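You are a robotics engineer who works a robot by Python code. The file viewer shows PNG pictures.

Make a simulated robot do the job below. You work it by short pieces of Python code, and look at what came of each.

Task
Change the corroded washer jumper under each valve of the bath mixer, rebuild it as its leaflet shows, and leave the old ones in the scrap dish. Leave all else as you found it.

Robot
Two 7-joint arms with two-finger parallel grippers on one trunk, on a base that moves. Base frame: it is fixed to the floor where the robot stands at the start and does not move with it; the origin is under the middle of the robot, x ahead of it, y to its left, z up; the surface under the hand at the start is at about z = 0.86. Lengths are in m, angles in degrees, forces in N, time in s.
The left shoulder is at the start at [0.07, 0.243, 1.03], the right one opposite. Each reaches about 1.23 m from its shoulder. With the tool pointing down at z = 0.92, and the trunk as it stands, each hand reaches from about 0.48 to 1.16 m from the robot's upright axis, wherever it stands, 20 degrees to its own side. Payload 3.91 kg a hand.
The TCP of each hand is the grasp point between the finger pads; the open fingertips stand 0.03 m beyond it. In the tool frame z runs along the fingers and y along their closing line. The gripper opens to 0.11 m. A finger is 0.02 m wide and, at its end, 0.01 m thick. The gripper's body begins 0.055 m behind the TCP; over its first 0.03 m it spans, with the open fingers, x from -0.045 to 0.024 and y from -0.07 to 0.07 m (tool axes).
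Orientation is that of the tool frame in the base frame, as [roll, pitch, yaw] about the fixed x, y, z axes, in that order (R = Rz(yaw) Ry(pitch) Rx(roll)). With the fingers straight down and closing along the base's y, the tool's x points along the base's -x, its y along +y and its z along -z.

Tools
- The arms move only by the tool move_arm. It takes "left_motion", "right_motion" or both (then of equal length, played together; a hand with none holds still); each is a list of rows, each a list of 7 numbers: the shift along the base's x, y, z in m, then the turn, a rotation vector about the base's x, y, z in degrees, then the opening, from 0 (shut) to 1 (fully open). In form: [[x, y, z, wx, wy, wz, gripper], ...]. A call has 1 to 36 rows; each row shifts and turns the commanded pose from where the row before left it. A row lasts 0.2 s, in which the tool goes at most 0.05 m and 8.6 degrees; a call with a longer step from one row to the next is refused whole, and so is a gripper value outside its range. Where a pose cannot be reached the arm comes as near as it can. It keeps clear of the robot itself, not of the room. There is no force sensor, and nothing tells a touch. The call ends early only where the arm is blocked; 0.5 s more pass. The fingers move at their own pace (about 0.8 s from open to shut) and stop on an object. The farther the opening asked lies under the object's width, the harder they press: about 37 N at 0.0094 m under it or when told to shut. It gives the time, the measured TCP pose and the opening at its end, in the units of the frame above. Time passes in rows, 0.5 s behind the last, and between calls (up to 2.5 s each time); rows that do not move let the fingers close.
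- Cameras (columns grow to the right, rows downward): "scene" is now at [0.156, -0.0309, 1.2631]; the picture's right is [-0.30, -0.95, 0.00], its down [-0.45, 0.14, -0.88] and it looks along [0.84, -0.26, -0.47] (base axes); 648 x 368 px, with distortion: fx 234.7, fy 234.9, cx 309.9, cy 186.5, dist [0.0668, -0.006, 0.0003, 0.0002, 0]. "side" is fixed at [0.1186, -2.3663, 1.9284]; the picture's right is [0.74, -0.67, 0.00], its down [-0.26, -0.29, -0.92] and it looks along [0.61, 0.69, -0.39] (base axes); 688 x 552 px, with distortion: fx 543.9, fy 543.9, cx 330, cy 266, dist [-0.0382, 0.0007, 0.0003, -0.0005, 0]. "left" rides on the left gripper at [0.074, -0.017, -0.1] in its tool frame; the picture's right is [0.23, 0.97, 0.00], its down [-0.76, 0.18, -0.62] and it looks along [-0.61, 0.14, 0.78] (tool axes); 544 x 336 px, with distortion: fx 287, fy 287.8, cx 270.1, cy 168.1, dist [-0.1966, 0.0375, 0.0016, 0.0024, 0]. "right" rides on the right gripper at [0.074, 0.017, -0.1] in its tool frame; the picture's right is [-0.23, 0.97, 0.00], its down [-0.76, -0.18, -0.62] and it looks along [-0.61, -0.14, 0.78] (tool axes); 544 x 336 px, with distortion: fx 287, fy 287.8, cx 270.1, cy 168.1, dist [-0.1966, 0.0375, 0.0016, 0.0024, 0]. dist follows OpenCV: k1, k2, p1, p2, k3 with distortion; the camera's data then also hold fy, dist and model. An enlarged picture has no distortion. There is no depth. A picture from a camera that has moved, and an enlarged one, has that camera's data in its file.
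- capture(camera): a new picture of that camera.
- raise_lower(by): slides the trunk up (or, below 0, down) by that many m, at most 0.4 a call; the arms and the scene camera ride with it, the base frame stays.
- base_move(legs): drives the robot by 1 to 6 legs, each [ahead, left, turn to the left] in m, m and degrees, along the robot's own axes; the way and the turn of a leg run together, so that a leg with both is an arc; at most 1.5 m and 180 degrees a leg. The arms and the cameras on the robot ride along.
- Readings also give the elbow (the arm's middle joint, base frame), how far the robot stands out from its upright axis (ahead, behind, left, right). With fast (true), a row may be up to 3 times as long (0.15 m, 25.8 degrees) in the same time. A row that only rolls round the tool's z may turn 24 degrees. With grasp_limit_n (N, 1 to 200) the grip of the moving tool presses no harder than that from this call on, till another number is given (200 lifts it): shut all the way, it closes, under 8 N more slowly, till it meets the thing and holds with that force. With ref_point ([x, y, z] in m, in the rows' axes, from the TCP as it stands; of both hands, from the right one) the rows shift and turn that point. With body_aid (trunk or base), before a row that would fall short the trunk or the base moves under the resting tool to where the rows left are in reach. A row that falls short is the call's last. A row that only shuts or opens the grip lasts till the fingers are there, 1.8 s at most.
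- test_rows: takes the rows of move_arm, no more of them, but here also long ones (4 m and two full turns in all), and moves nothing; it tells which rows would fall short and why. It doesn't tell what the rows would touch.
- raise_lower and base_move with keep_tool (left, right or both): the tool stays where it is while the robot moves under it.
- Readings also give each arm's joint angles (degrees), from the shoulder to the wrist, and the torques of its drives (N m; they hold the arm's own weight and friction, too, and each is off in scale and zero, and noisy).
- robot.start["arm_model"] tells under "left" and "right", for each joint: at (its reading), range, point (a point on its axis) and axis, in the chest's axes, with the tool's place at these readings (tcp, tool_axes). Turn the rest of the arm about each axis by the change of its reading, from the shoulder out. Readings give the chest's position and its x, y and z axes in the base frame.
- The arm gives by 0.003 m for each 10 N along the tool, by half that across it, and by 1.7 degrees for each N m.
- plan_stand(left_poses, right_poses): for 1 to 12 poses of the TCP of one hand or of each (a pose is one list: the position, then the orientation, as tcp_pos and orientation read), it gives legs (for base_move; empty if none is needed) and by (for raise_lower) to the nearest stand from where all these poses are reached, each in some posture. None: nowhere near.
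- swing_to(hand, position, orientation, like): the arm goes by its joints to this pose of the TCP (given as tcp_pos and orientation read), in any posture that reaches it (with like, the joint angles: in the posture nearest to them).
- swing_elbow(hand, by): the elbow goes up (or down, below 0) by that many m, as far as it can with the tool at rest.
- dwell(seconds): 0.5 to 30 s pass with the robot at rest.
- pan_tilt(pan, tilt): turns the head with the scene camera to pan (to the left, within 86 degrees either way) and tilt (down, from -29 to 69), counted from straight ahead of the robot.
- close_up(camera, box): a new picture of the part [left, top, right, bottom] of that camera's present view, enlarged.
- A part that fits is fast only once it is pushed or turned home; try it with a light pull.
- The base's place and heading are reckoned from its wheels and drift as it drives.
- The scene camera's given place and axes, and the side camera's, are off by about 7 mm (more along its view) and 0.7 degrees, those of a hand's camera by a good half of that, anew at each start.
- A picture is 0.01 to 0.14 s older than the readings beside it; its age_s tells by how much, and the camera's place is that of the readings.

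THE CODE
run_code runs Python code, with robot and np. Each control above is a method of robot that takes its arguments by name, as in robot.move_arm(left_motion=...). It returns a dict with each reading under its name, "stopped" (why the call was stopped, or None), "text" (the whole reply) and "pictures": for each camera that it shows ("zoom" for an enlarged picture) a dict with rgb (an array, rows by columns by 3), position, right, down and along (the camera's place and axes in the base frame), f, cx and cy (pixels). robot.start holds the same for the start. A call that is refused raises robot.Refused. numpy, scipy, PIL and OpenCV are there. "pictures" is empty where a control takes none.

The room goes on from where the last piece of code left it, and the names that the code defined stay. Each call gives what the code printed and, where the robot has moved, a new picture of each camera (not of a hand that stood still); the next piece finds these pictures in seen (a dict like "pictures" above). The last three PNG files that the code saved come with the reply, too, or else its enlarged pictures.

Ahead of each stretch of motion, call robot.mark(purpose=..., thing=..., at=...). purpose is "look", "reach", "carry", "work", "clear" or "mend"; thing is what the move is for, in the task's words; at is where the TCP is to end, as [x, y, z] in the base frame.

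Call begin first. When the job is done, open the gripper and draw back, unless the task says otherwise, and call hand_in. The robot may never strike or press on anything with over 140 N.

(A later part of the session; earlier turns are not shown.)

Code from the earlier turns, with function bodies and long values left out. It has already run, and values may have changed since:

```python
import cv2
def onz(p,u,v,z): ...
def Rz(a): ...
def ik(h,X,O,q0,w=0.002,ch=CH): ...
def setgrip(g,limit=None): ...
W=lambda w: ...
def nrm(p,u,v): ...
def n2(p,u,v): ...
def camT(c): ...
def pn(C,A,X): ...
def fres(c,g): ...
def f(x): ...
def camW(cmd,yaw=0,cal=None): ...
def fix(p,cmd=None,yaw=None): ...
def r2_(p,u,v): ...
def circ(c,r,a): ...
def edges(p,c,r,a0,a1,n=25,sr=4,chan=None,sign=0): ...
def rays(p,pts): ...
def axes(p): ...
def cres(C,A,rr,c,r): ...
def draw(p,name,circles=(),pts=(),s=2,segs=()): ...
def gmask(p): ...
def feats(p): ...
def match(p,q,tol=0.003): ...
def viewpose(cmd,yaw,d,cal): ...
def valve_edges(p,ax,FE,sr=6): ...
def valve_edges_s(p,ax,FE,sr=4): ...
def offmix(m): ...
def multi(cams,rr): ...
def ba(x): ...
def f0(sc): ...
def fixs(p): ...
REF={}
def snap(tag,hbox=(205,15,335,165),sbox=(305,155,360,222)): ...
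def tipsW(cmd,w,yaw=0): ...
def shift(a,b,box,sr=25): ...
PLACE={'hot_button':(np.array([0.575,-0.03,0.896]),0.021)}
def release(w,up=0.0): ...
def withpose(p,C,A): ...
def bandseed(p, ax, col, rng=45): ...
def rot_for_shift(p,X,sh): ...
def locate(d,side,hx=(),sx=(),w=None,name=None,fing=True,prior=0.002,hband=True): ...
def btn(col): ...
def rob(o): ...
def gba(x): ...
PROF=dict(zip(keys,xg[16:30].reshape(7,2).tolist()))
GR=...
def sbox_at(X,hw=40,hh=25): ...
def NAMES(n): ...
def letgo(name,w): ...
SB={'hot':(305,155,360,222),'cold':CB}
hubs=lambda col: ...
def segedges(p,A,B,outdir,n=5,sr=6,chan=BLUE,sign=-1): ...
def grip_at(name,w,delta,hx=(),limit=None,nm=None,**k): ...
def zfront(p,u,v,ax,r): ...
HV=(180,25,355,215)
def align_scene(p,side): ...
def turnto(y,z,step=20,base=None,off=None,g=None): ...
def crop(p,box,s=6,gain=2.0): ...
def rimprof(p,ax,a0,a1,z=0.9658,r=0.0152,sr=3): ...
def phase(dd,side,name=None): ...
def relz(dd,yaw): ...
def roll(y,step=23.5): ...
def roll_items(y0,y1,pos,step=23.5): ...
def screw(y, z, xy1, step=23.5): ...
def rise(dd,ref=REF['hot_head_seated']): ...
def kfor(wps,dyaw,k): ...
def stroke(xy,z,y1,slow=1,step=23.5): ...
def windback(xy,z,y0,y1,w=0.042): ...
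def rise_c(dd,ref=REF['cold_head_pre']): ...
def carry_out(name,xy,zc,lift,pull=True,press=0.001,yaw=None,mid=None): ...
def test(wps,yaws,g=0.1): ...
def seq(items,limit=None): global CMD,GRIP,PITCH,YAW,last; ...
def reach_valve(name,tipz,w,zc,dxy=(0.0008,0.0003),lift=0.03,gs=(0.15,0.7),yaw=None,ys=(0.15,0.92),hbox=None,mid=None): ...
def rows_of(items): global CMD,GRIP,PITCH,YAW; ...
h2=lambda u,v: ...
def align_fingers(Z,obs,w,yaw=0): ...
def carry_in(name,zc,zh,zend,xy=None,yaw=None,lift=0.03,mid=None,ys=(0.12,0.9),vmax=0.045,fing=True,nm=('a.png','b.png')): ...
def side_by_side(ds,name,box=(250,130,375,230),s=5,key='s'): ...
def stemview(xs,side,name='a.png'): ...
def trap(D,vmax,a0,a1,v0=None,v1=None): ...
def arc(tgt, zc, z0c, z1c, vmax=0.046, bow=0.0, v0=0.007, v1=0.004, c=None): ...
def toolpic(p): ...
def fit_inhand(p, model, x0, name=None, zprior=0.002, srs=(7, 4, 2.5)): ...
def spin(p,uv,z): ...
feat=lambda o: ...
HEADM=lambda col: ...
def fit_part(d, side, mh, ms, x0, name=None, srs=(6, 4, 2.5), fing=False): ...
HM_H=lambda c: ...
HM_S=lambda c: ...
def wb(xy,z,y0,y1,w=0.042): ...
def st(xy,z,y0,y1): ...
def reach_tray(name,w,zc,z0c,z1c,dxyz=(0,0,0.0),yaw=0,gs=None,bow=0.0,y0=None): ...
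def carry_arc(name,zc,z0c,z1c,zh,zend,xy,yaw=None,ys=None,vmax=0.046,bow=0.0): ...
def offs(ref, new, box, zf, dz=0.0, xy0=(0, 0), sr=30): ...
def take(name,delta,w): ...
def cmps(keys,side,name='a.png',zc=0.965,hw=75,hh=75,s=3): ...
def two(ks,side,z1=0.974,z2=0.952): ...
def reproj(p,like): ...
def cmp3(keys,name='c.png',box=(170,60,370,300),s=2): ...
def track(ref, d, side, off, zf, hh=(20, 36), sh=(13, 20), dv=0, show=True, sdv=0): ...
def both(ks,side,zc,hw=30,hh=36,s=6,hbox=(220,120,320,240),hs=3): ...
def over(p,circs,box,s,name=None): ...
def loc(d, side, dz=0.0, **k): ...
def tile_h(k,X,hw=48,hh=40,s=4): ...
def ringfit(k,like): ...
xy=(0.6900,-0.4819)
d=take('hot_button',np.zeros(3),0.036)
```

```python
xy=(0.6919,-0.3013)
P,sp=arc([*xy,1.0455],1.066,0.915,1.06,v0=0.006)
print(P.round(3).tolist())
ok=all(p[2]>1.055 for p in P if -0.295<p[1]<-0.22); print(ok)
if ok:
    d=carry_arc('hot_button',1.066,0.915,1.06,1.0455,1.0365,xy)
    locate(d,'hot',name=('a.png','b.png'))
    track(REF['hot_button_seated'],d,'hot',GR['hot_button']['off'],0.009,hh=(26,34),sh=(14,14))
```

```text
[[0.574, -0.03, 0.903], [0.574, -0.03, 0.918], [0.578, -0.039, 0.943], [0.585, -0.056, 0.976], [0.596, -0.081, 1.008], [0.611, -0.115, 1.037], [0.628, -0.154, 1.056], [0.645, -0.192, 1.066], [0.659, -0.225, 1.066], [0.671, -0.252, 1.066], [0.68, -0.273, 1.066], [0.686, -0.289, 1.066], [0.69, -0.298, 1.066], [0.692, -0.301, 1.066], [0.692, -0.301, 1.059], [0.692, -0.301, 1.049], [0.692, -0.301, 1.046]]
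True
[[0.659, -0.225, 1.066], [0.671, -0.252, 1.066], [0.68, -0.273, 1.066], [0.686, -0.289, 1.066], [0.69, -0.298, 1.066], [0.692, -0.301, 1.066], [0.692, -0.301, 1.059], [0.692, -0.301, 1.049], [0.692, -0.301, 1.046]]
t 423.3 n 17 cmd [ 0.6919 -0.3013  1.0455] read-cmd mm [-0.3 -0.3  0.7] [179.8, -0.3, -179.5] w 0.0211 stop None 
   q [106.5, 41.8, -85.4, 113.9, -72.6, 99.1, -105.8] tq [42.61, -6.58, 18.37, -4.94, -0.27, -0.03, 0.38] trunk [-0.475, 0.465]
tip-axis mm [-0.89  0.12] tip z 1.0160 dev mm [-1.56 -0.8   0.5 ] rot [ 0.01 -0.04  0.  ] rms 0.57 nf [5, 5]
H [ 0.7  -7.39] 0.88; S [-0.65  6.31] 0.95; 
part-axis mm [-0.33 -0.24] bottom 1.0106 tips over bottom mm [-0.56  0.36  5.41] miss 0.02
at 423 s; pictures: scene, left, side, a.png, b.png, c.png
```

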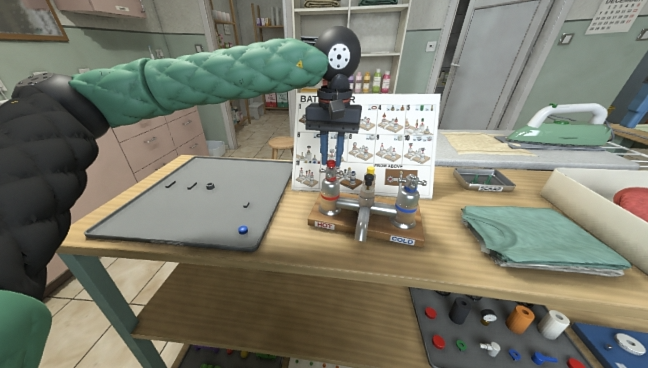

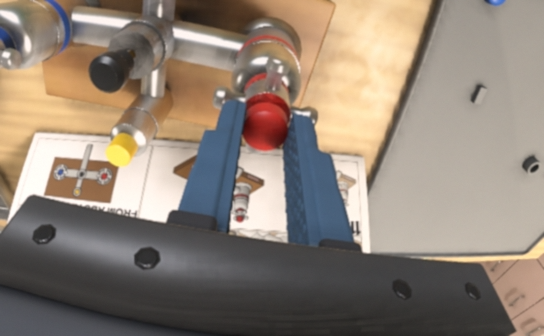

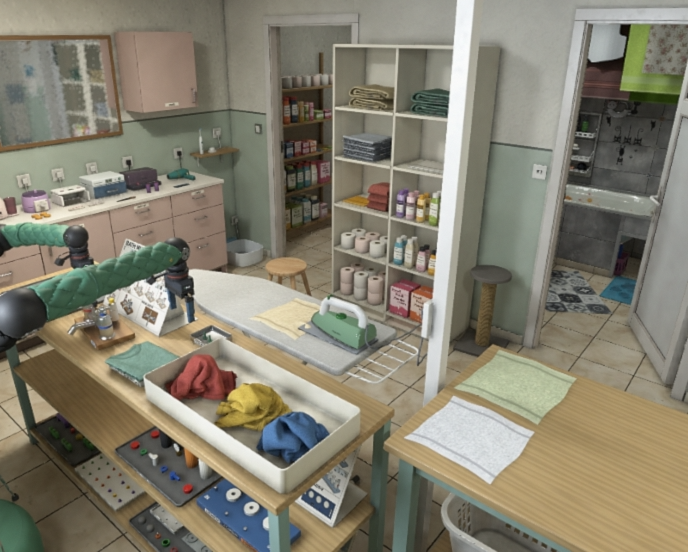

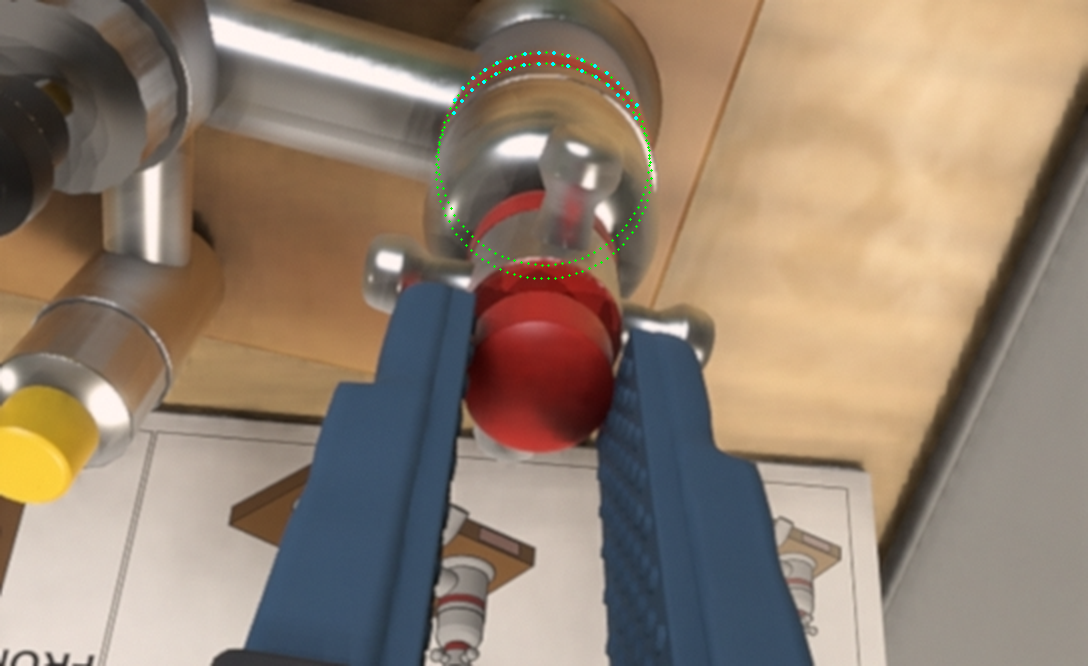

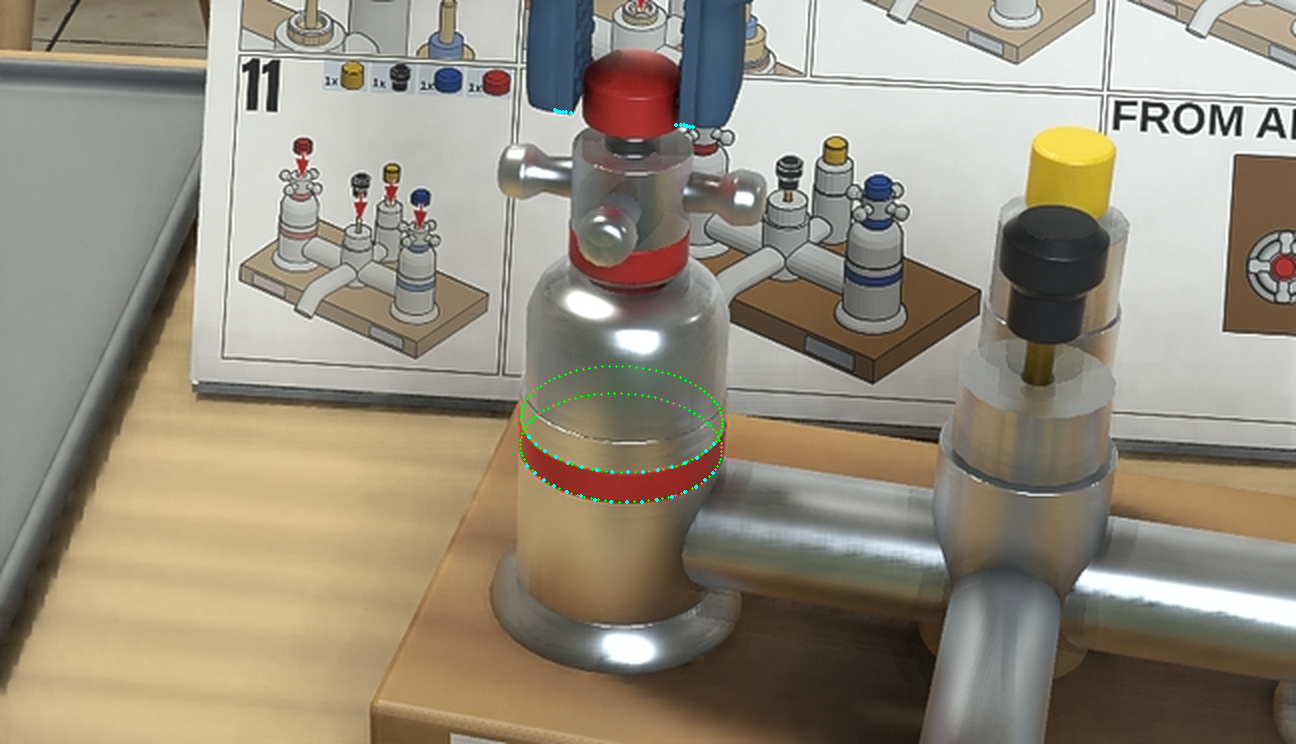

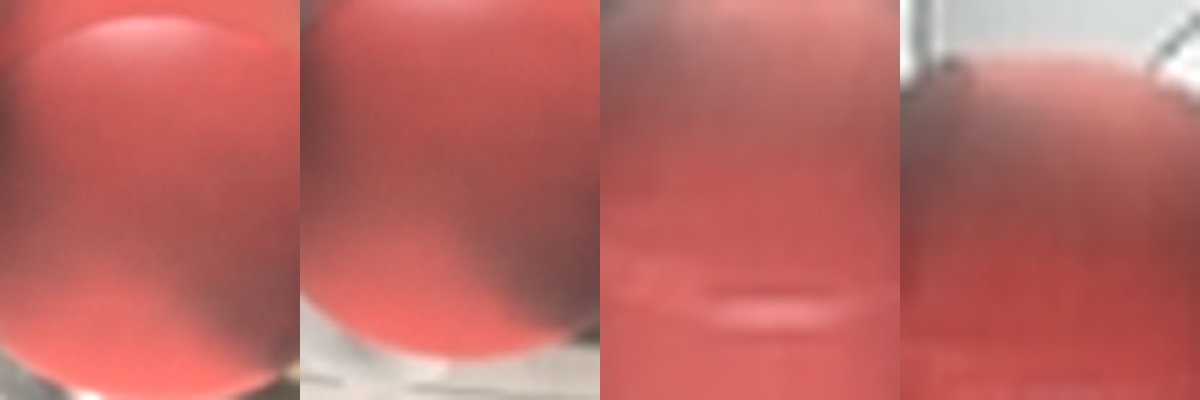

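```python
track(REF['hot_button_seated'],d,'hot',GR['hot_button']['off'],0.008,hh=(34,44),sh=(22,24))
both(['hot_button_seated','hot_button_off','hot_button_hover'],'hot',1.012,hw=36,hh=45,s=5,hbox=(210,120,330,250))
```

```text
H [ 0.87 -8.22] 0.88; S [-1.13  6.49] 0.92; 
part-axis mm [-0.69 -0.19] bottom 1.0107 tips over bottom mm [-0.2   0.31  5.35] miss 0.10
at 423 s; pictures: c.png, a.png
```

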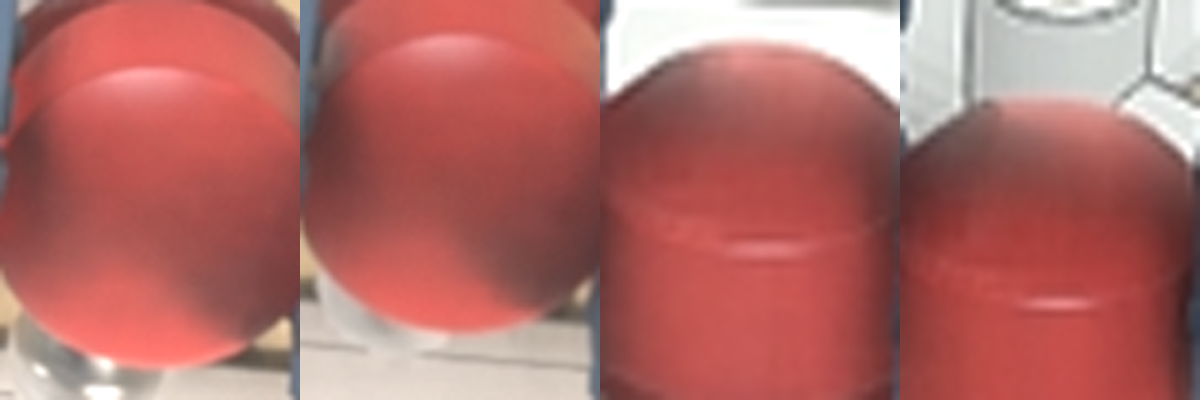

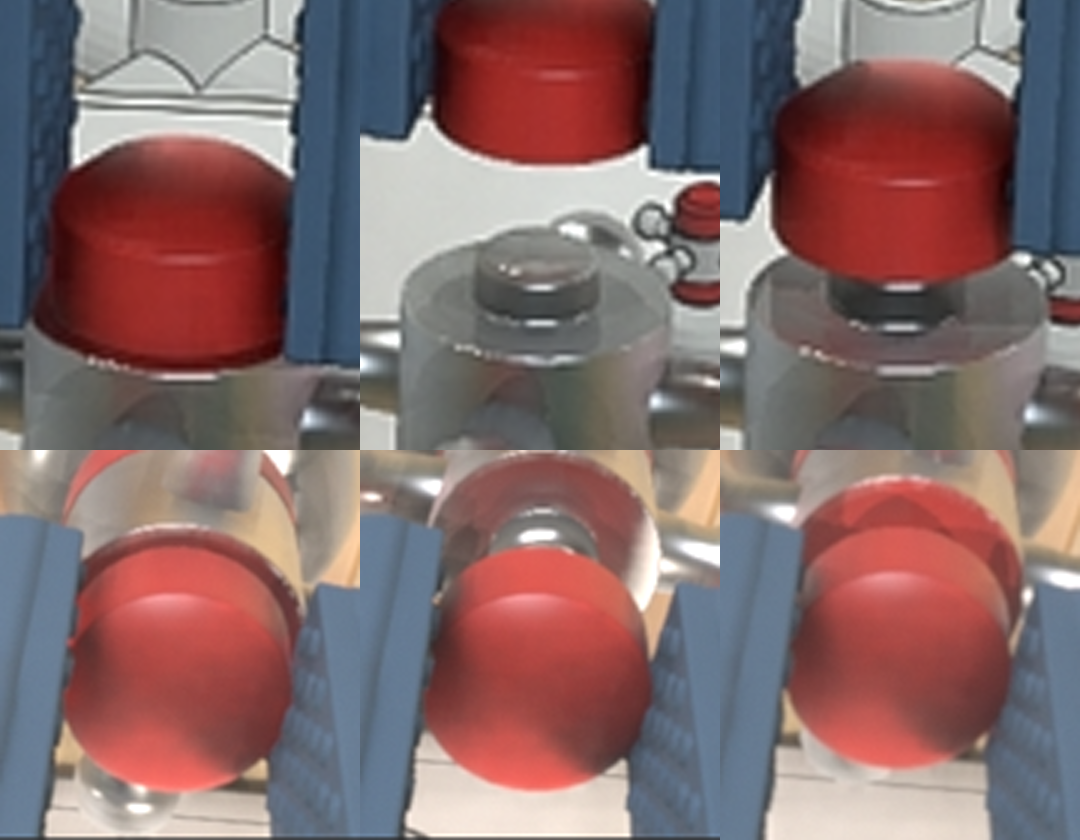

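```python
xy=(0.6922,-0.3012)
seq([{'P':[[*xy,z] for z in (1.0432,1.041,1.039)]}])
d=snap('hot_button_h2',hbox=HV,sbox=SB['hot'])
locate(d,'hot')
track(REF['hot_button_seated'],d,'hot',GR['hot_button']['off'],0.008,hh=(34,44),sh=(22,24))
both(['hot_button_seated','hot_button_hover','hot_button_h2'],'hot',1.008,hw=36,hh=40,s=5,hbox=(210,120,330,250))
```

```text
t 424.2 n 3 cmd [ 0.6922 -0.3012  1.039 ] read-cmd mm [-1.8  0.5  1.6] [179.8, -0.3, -179.5] w 0.0211 stop None 
   q [106.1, 41.8, -85.5, 114.0, -73.0, 98.9, -105.9] tq [41.86, -5.03, 15.44, -2.27, -0.24, 0.15, 0.5] trunk [-0.475, 0.465]
tip-axis mm [-0.68  0.72] tip z 1.0108 dev mm [-1.64 -0.29  1.81] rot [ 0.   -0.04  0.01] rms 0.55 nf [5, 5]
H [ 0.1  -7.28] 0.94; S [-0.06  7.12] 0.92; 
part-axis mm [0.28 0.23] bottom 1.0048 tips over bottom mm [-0.96  0.49  5.98] miss 0.02
at 424 s; pictures: scene, left, side, c.png, a.png
```

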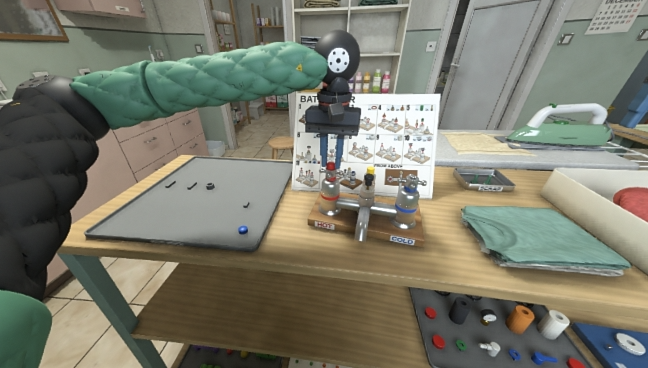

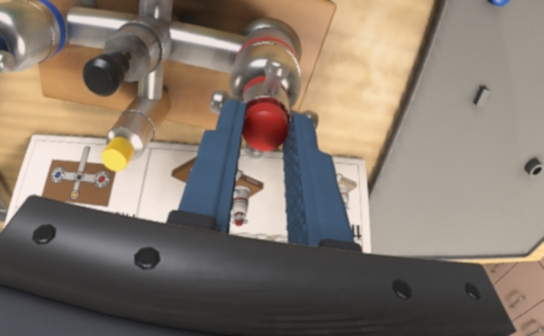

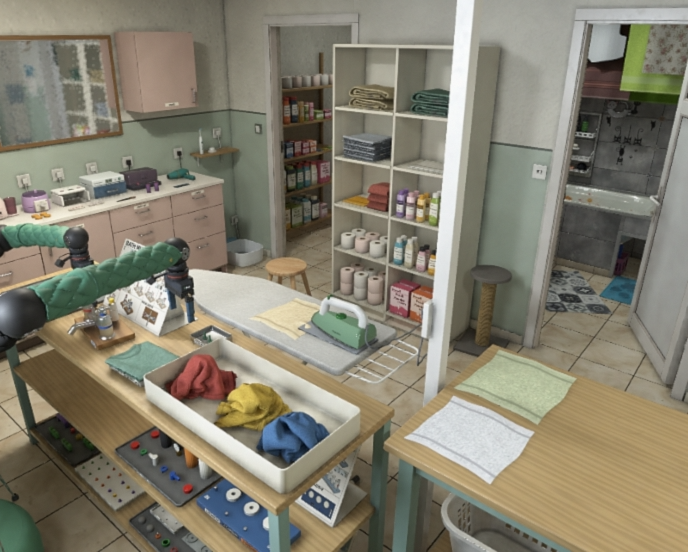

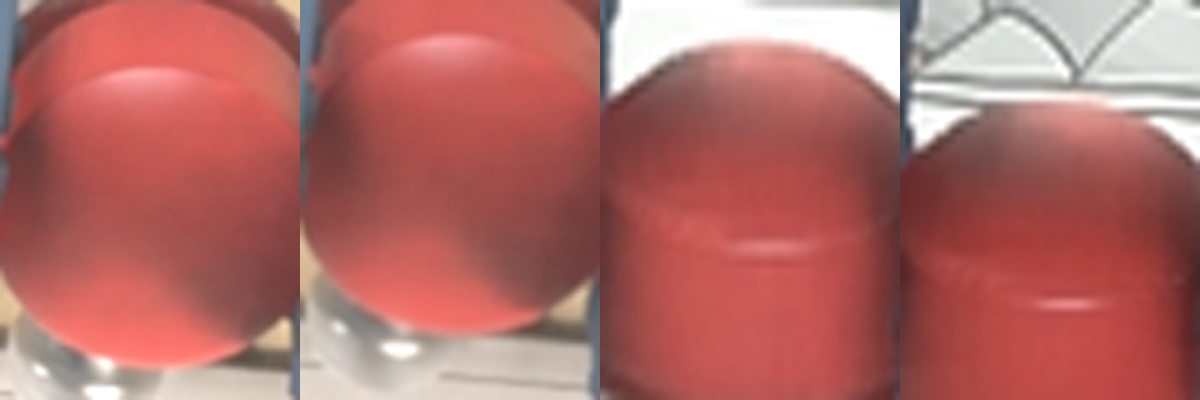

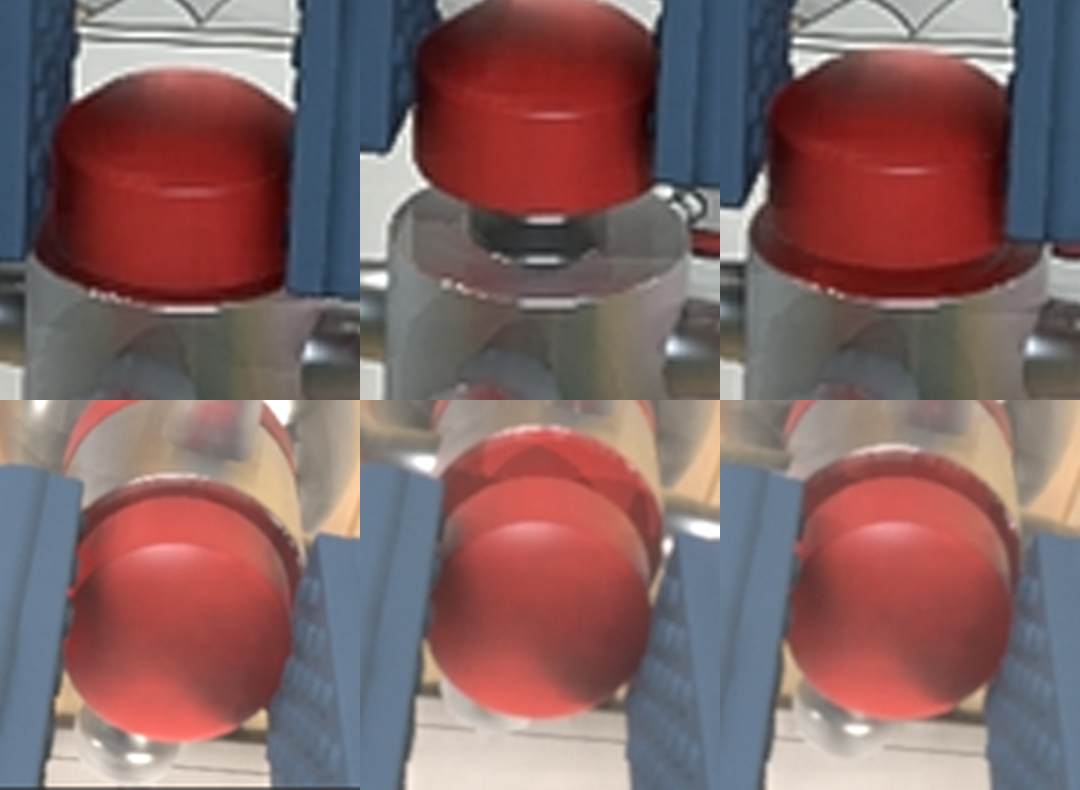

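```python
xy=(0.6921,-0.3014)
robot.mark(purpose='work',thing=NAMES('hot_button'),at=[*xy,1.0315])
seq([{'P':[[*xy,z] for z in (1.0365,1.0338,1.0315)]}])
d=snap('hot_button_press',hbox=HV,sbox=SB['hot'])
loc(d,'hot',0.0065)
track(REF['hot_button_seated'],d,'hot',GR['hot_button']['off'],0.008,hh=(34,44),sh=(22,24),show=False)
both(['hot_button_seated','hot_button_h2','hot_button_press'],'hot',1.008,hw=36,hh=40,s=5,hbox=(210,120,330,250))
```

```text
t 424.9 n 3 cmd [ 0.6921 -0.3014  1.0315] read-cmd mm [-1.1  0.5  8.2] [179.7, -0.1, -179.5] w 0.0211 stop None 
   q [105.9, 41.8, -85.5, 114.1, -73.3, 98.8, -105.8] tq [31.57, -7.75, 8.12, -0.17, -0.13, -0.27, 0.02] trunk [-0.475, 0.465]
tip-axis mm [-0.56  0.36] tip z 1.0091 dev mm [-1.43 -0.45  1.06] rot [ 0.01 -0.03  0.  ] rms 0.53 nf [5, 5]
   dev z mm 7.56
H [ 0.17 -6.65] 0.96; S [-0.21  7.08] 0.95; 
part-axis mm [ 0.67 -0.03] bottom 1.0029 tips over bottom mm [-1.23  0.4   6.11] miss 0.00
at 425 s; pictures: scene, side, a.png
```

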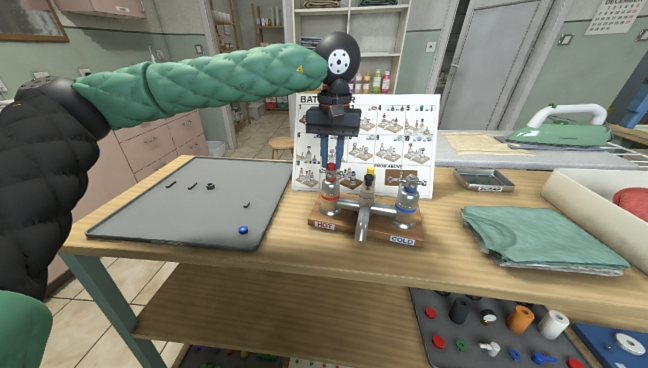

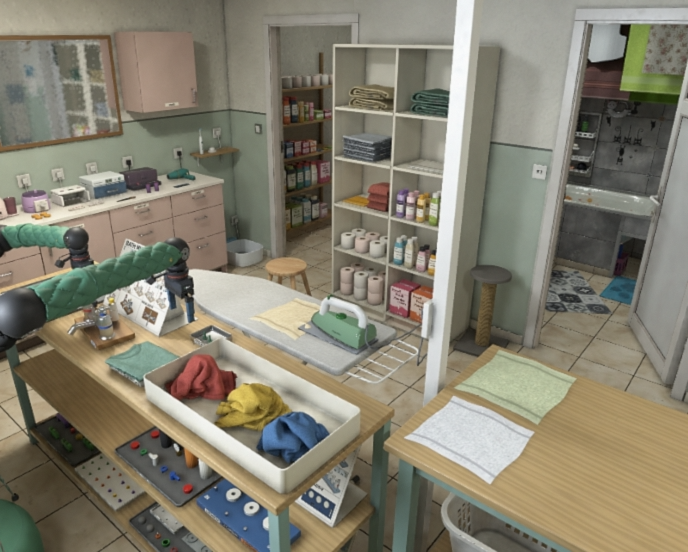

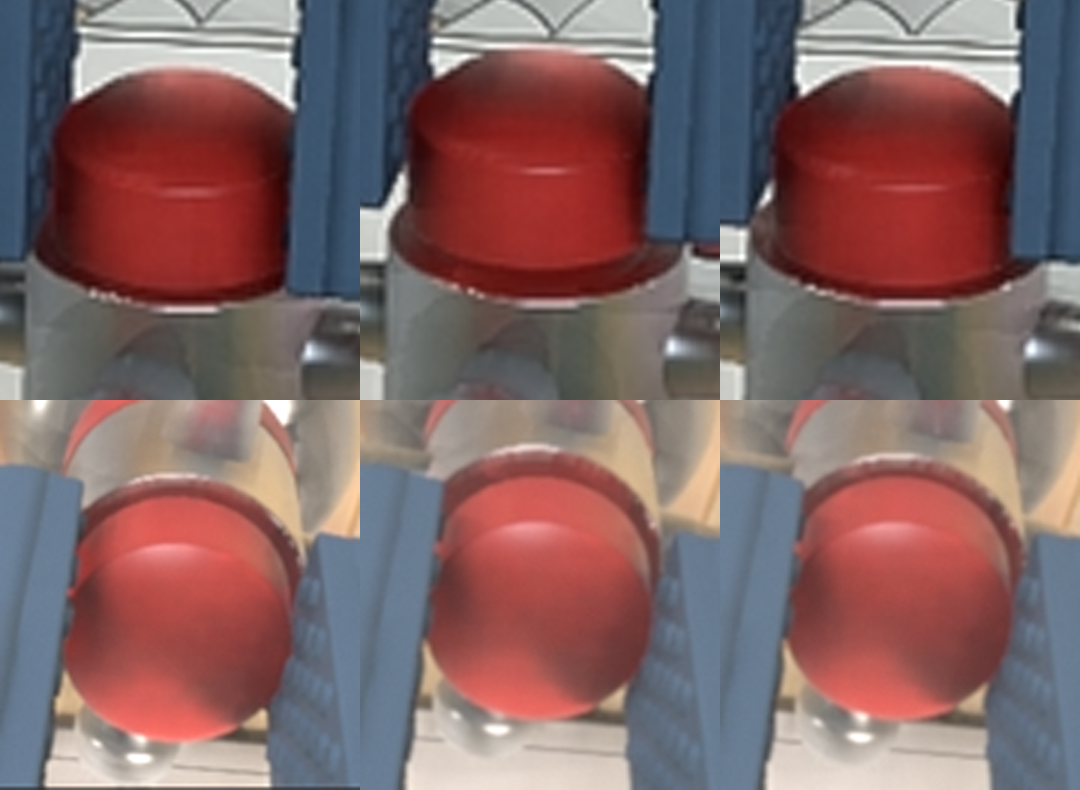

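```python
robot.mark(purpose='work',thing=NAMES('hot_button'),at=[*xy,1.0404])
seq([{'P':[[*xy,z] for z in (1.0355,1.039,1.0404)]}])
d=snap('hot_button_pull',hbox=HV,sbox=SB['hot'])
loc(d,'hot',-0.001)
track(REF['hot_button_seated'],d,'hot',GR['hot_button']['off'],0.008,hh=(34,44),sh=(22,24),show=False)
both(['hot_button_seated','hot_button_press','hot_button_pull'],'hot',1.008,hw=36,hh=40,s=5,hbox=(210,120,330,250))
```

```text
t 425.7 n 3 cmd [ 0.6921 -0.3014  1.0404] read-cmd mm [-0.6  0.5 -0.7] [179.7, -0.4, -179.6] w 0.0211 stop None 
   q [105.9, 41.7, -85.3, 113.9, -72.9, 99.1, -105.8] tq [44.01, -5.77, 20.79, -5.98, -1.12, 0.04, 0.21] trunk [-0.475, 0.465]
tip-axis mm [-1.05  0.39] tip z 1.0096 dev mm [-1.91 -0.42  0.25] rot [-0.01 -0.01  0.01] rms 0.54 nf [5, 5]
   dev z mm -0.75
H [ 0.26 -6.15] 0.91; S [0.43 7.65] 0.92; 
part-axis mm [ 0.66 -0.03] bottom 1.0031 tips over bottom mm [-1.71  0.43  6.58] miss 0.16
at 426 s; pictures: scene, side, a.png
```

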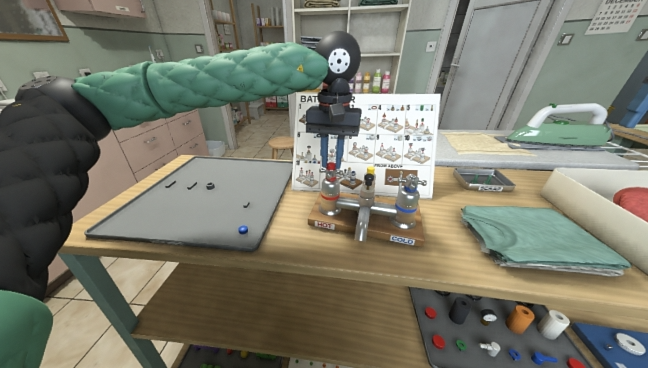

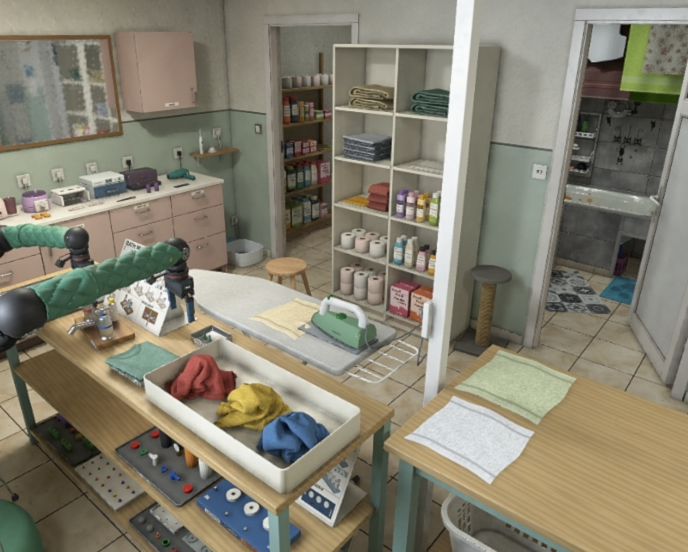

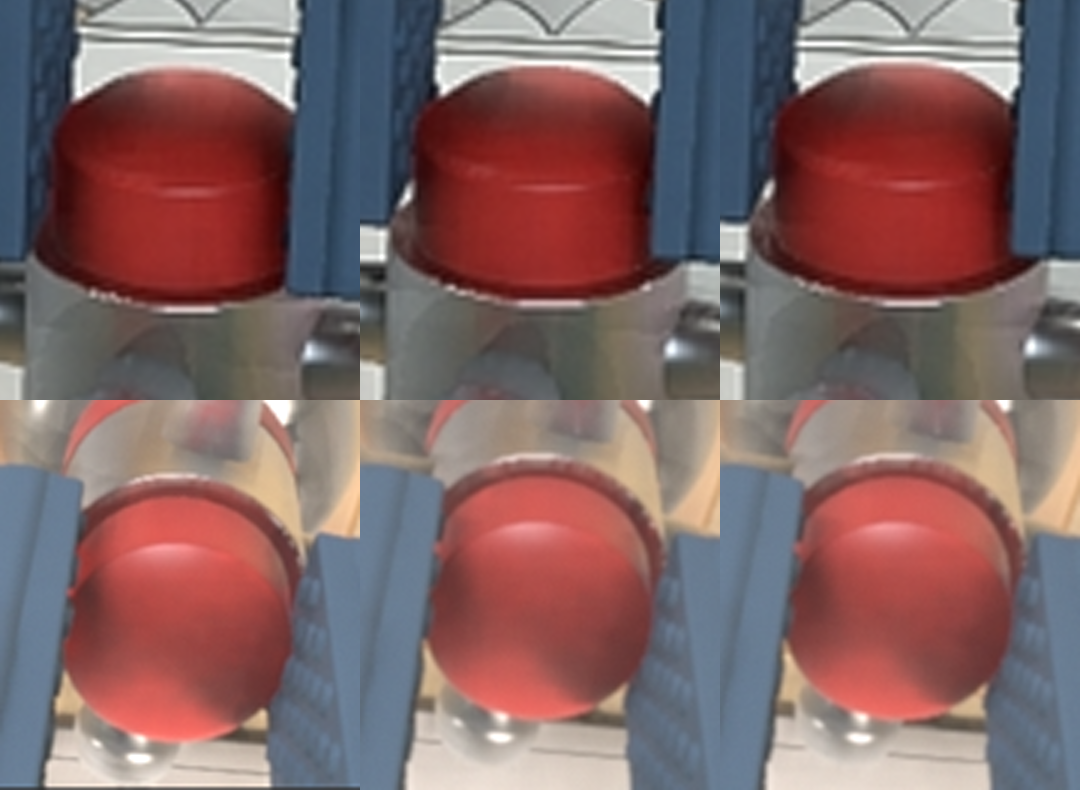

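```python
F=REF['hot_button_re']['full']; im=F['rgb'].astype(float); T=toolpic(F)
def cen(m):
    n,l,st,c=cv2.connectedComponentsWithStats(m.astype(np.uint8)); i=1+np.argmax(st[1:,4]); return c[i]
cr=cen((im[...,0]>im[...,1]*1.8)&(im[...,0]>40)&(np.arange(im.shape[1])[None]>200)&(np.arange(im.shape[1])[None]<330))
cb=cen((im[...,2]>im[...,0]*1.8)&(im[...,2]>35)&(np.arange(im.shape[1])[None]<140)&(np.arange(im.shape[0])[:,None]<140))
Xr,Xb=onz(T,*cr,0.001),onz(T,*cb,0.001); print(cr,cb,Xr,Xb)
est=REF['hot_button_re']['cmd'][:2]+Xb[:2]; print('blue at',est)
dxy=np.clip(est-PLACE['cold_button'][0][:2],-0.002,0.002)
robot.mark(purpose='clear',thing=NAMES('hot_button'),at=[*xy,1.0384])
seq([{'P':[[*xy,1.0384]]},{'g':W(0.036)}])
d=snap('hot_button_done',hbox=HV,sbox=SB['hot'])
assert last['left_grip_width']>0.034
d=reach_tray('cold_button',0.036,1.063,1.054,0.93,dxyz=np.array([*dxy,-0.0008]))
o=offs(reproj(REF['cold_button_down']['h'],d['h']),d['h'],(236,142,302,234),0.005)
cmp3(['cold_button_seated','cold_button_down','cold_button_re'],box=(200,120,340,260),s=3)
```

```text
[264.2866 126.9259] [103.1401  96.0013] [ 0.0003 -0.0005  0.001 ] [-0.0001 -0.0804  0.001 ]
blue at [ 0.5744 -0.1109]
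t 426.4 n 2 cmd [ 0.6921 -0.3014  1.0384] read-cmd mm [-0.6 -0.1  0.3] [-180.0, 0.1, -179.5] w 0.036 stop None 
   q [105.8, 41.9, -85.3, 114.1, -73.4, 98.7, -105.8] tq [41.12, -5.23, 17.59, -3.75, -0.57, -0.17, 0.01] trunk [-0.475, 0.465]
t 430.3 n 15 cmd [ 0.5744 -0.1109  0.8966] read-cmd mm [-1.2 -0.3  2.1] [-179.9, 0.1, -179.5] w 0.036 stop None 
   q [96.0, 69.9, -88.5, 134.5, -84.0, 93.4, -114.9] tq [28.61, -4.13, 16.15, -1.82, -0.45, 0.2, 0.24] trunk [-0.475, 0.465]
shift [6.4 1.4] 0.83 offset mm [0.03 1.89 0.  ]
at 430 s; pictures: scene, left, side, a.png, b.png, c.png
```

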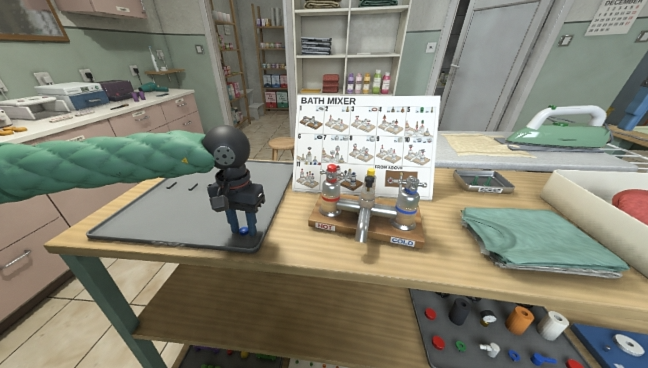

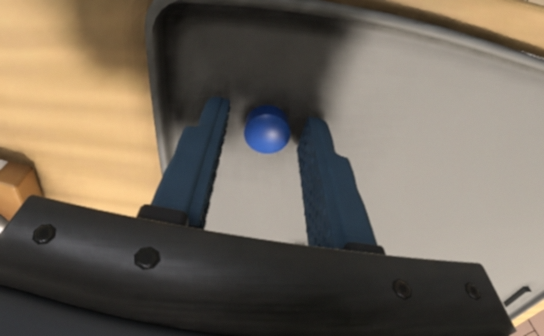

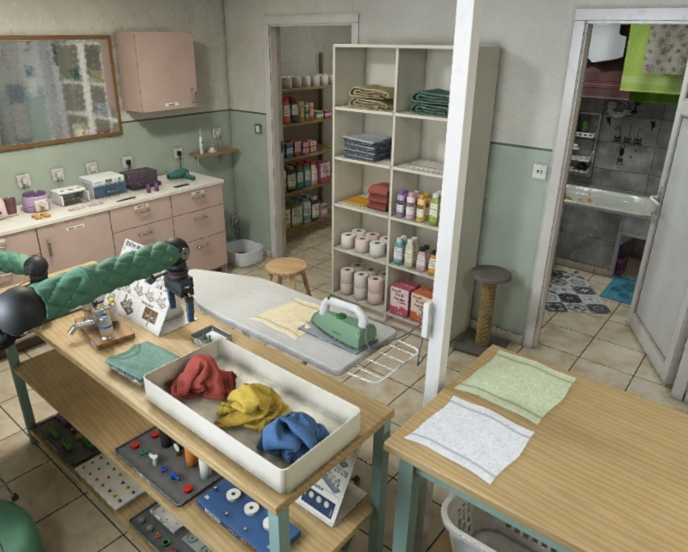

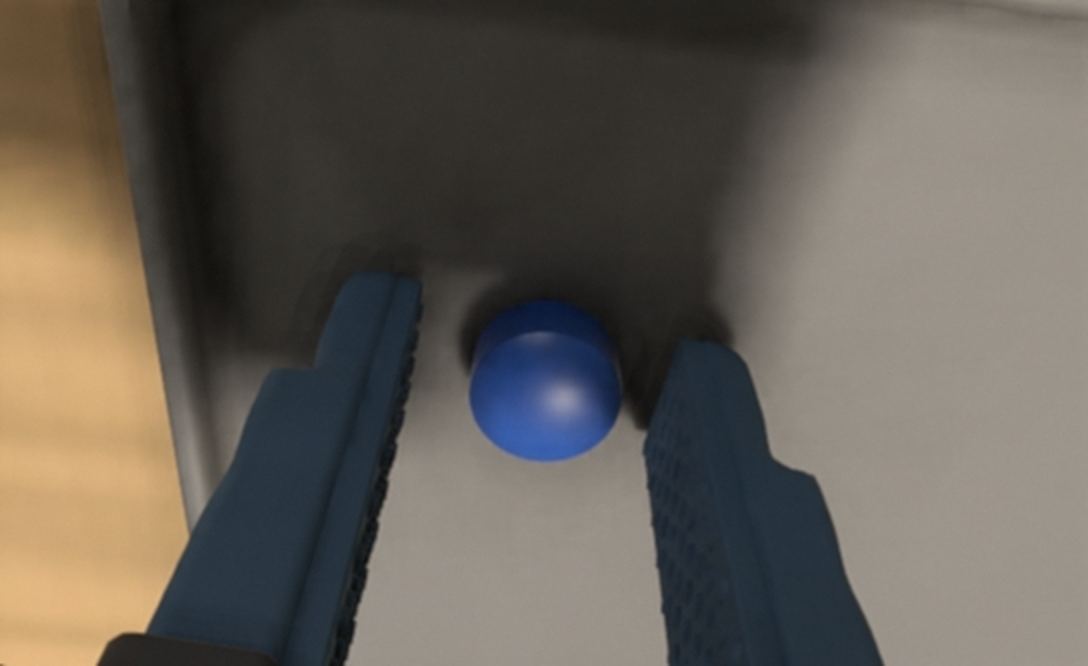

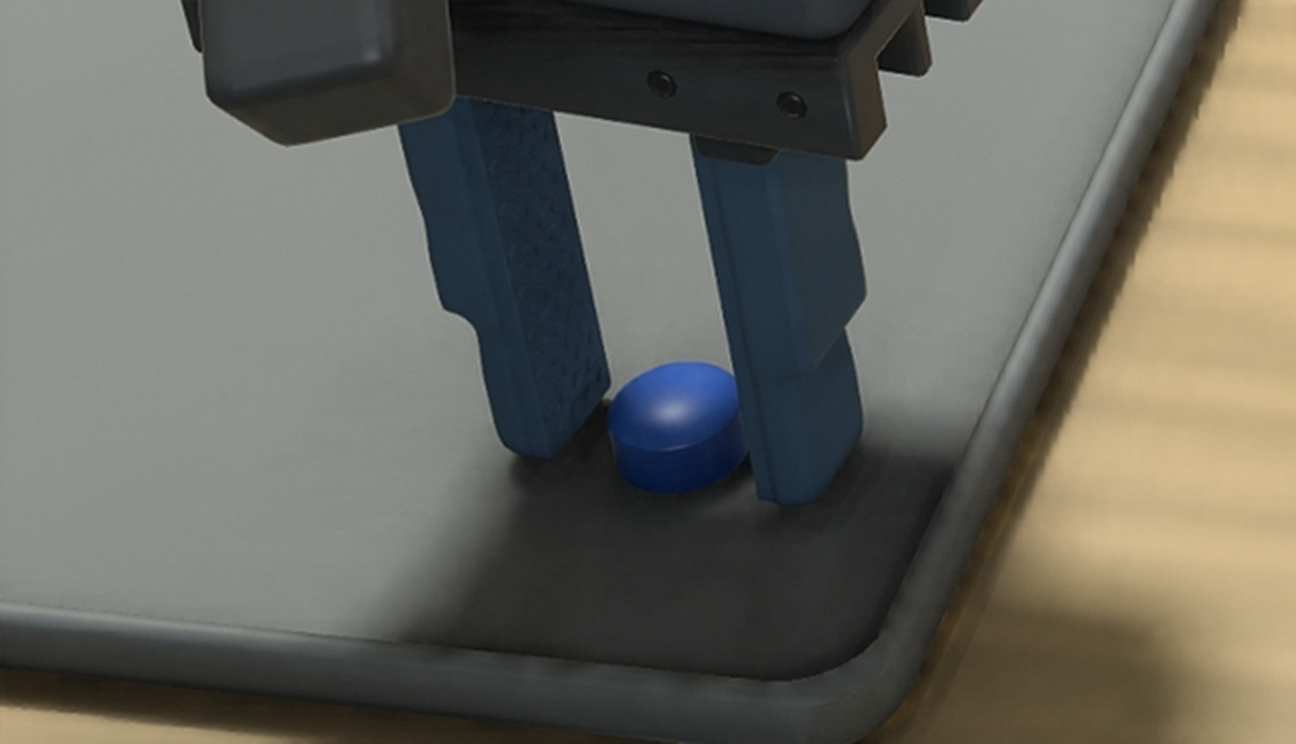

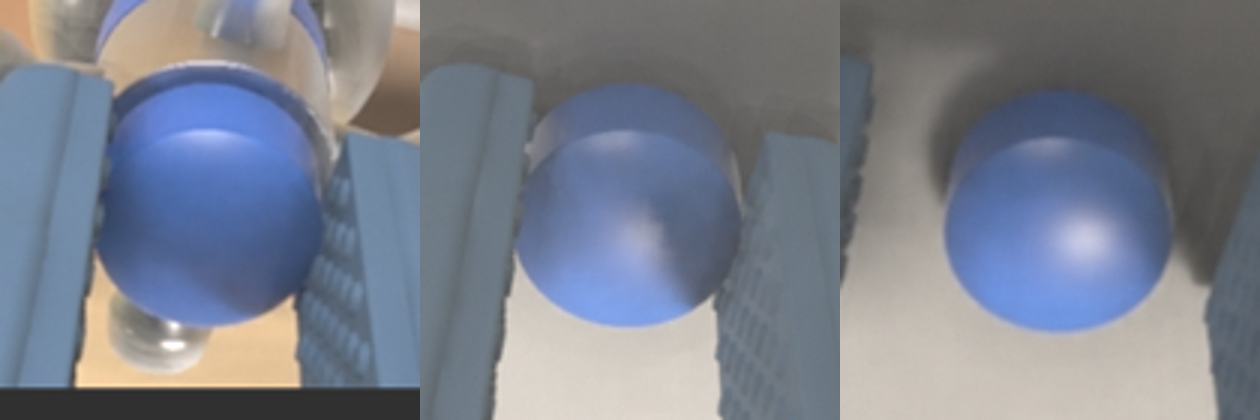

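```python
d=take('cold_button',np.zeros(3),0.036)
assert 0.0195<last['left_grip_width']<0.0225
o=offs(reproj(REF['cold_button_down']['h'],d['h']),d['h'],(236,142,302,234),0.005)
xy=(0.6885-float(np.clip(0.0007+o[0],-0.001,0.002))+0.0003,-0.4818); print(xy)
P,sp=arc([*xy,1.0455],1.068,0.915,1.06,v0=0.006)
print(P.round(3).tolist())
ok=all(p[2]>1.058 for p in P if -0.475<p[1]<-0.235); print(ok)
if ok and np.abs(o[:2]).max()<0.002:
    d=carry_arc('cold_button',1.068,0.915,1.06,1.0455,1.037,xy)
    locate(d,'cold',name=('a.png','b.png'))
    track(REF['cold_button_seated'],d,'cold',GR['cold_button']['off'],0.008,hh=(34,44),sh=(22,24))
```

```text
t 430.9 n 1 cmd [ 0.5744 -0.1109  0.8966] read-cmd mm [-0.9  0.1  0.2] [-179.9, 0.1, -179.5] w 0.0209 stop None 
   q [96.0, 70.0, -88.5, 134.5, -83.9, 93.4, -115.0] tq [28.57, -5.57, 15.6, -0.04, -0.13, 0.26, 0.17] trunk [-0.475, 0.465]
shift [0.1 1.8] 0.99 offset mm [0.57 0.17 0.  ]
(0.6875337629747377, -0.4818)
[[0.574, -0.111, 0.902], [0.574, -0.111, 0.918], [0.577, -0.12, 0.943], [0.583, -0.138, 0.976], [0.591, -0.165, 1.01], [0.602, -0.201, 1.039], [0.614, -0.242, 1.058], [0.627, -0.283, 1.068], [0.64, -0.325, 1.068], [0.652, -0.366, 1.068], [0.663, -0.401, 1.068], [0.672, -0.43, 1.068], [0.678, -0.452, 1.068], [0.683, -0.468, 1.068], [0.686, -0.478, 1.068], [0.688, -0.482, 1.068], [0.688, -0.482, 1.06], [0.688, -0.482, 1.049], [0.688, -0.482, 1.046]]
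True
[[0.663, -0.401, 1.068], [0.672, -0.43, 1.068], [0.678, -0.452, 1.068], [0.683, -0.468, 1.068], [0.686, -0.478, 1.068], [0.688, -0.482, 1.068], [0.688, -0.482, 1.06], [0.688, -0.482, 1.049], [0.688, -0.482, 1.046]]
t 435.7 n 19 cmd [ 0.6875 -0.4818  1.0455] read-cmd mm [-0.7 -0.3 -0.7] [-180.0, 0.1, -179.5] w 0.0209 stop None 
   q [107.2, 23.5, -86.4, 106.2, -72.4, 95.2, -95.7] tq [44.88, -2.24, 18.89, -5.21, -0.38, -0.02, -0.01] trunk [-0.475, 0.465]
tip-axis mm [-0.45 -1.15] tip z 1.0143 dev mm [ 2.24 -1.65 -1.16] rot [-0.01 -0.08  0.01] rms 0.54 nf [5, 5]
H [-0.05  1.77] 0.90; S [ 0.74 -2.76] 0.75; 
part-axis mm [ 0.13 -1.35] bottom 1.0111 tips over bottom mm [-0.58  0.2   3.22] miss 0.02
at 436 s; pictures: scene, left, side, a.png, b.png, c.png
```

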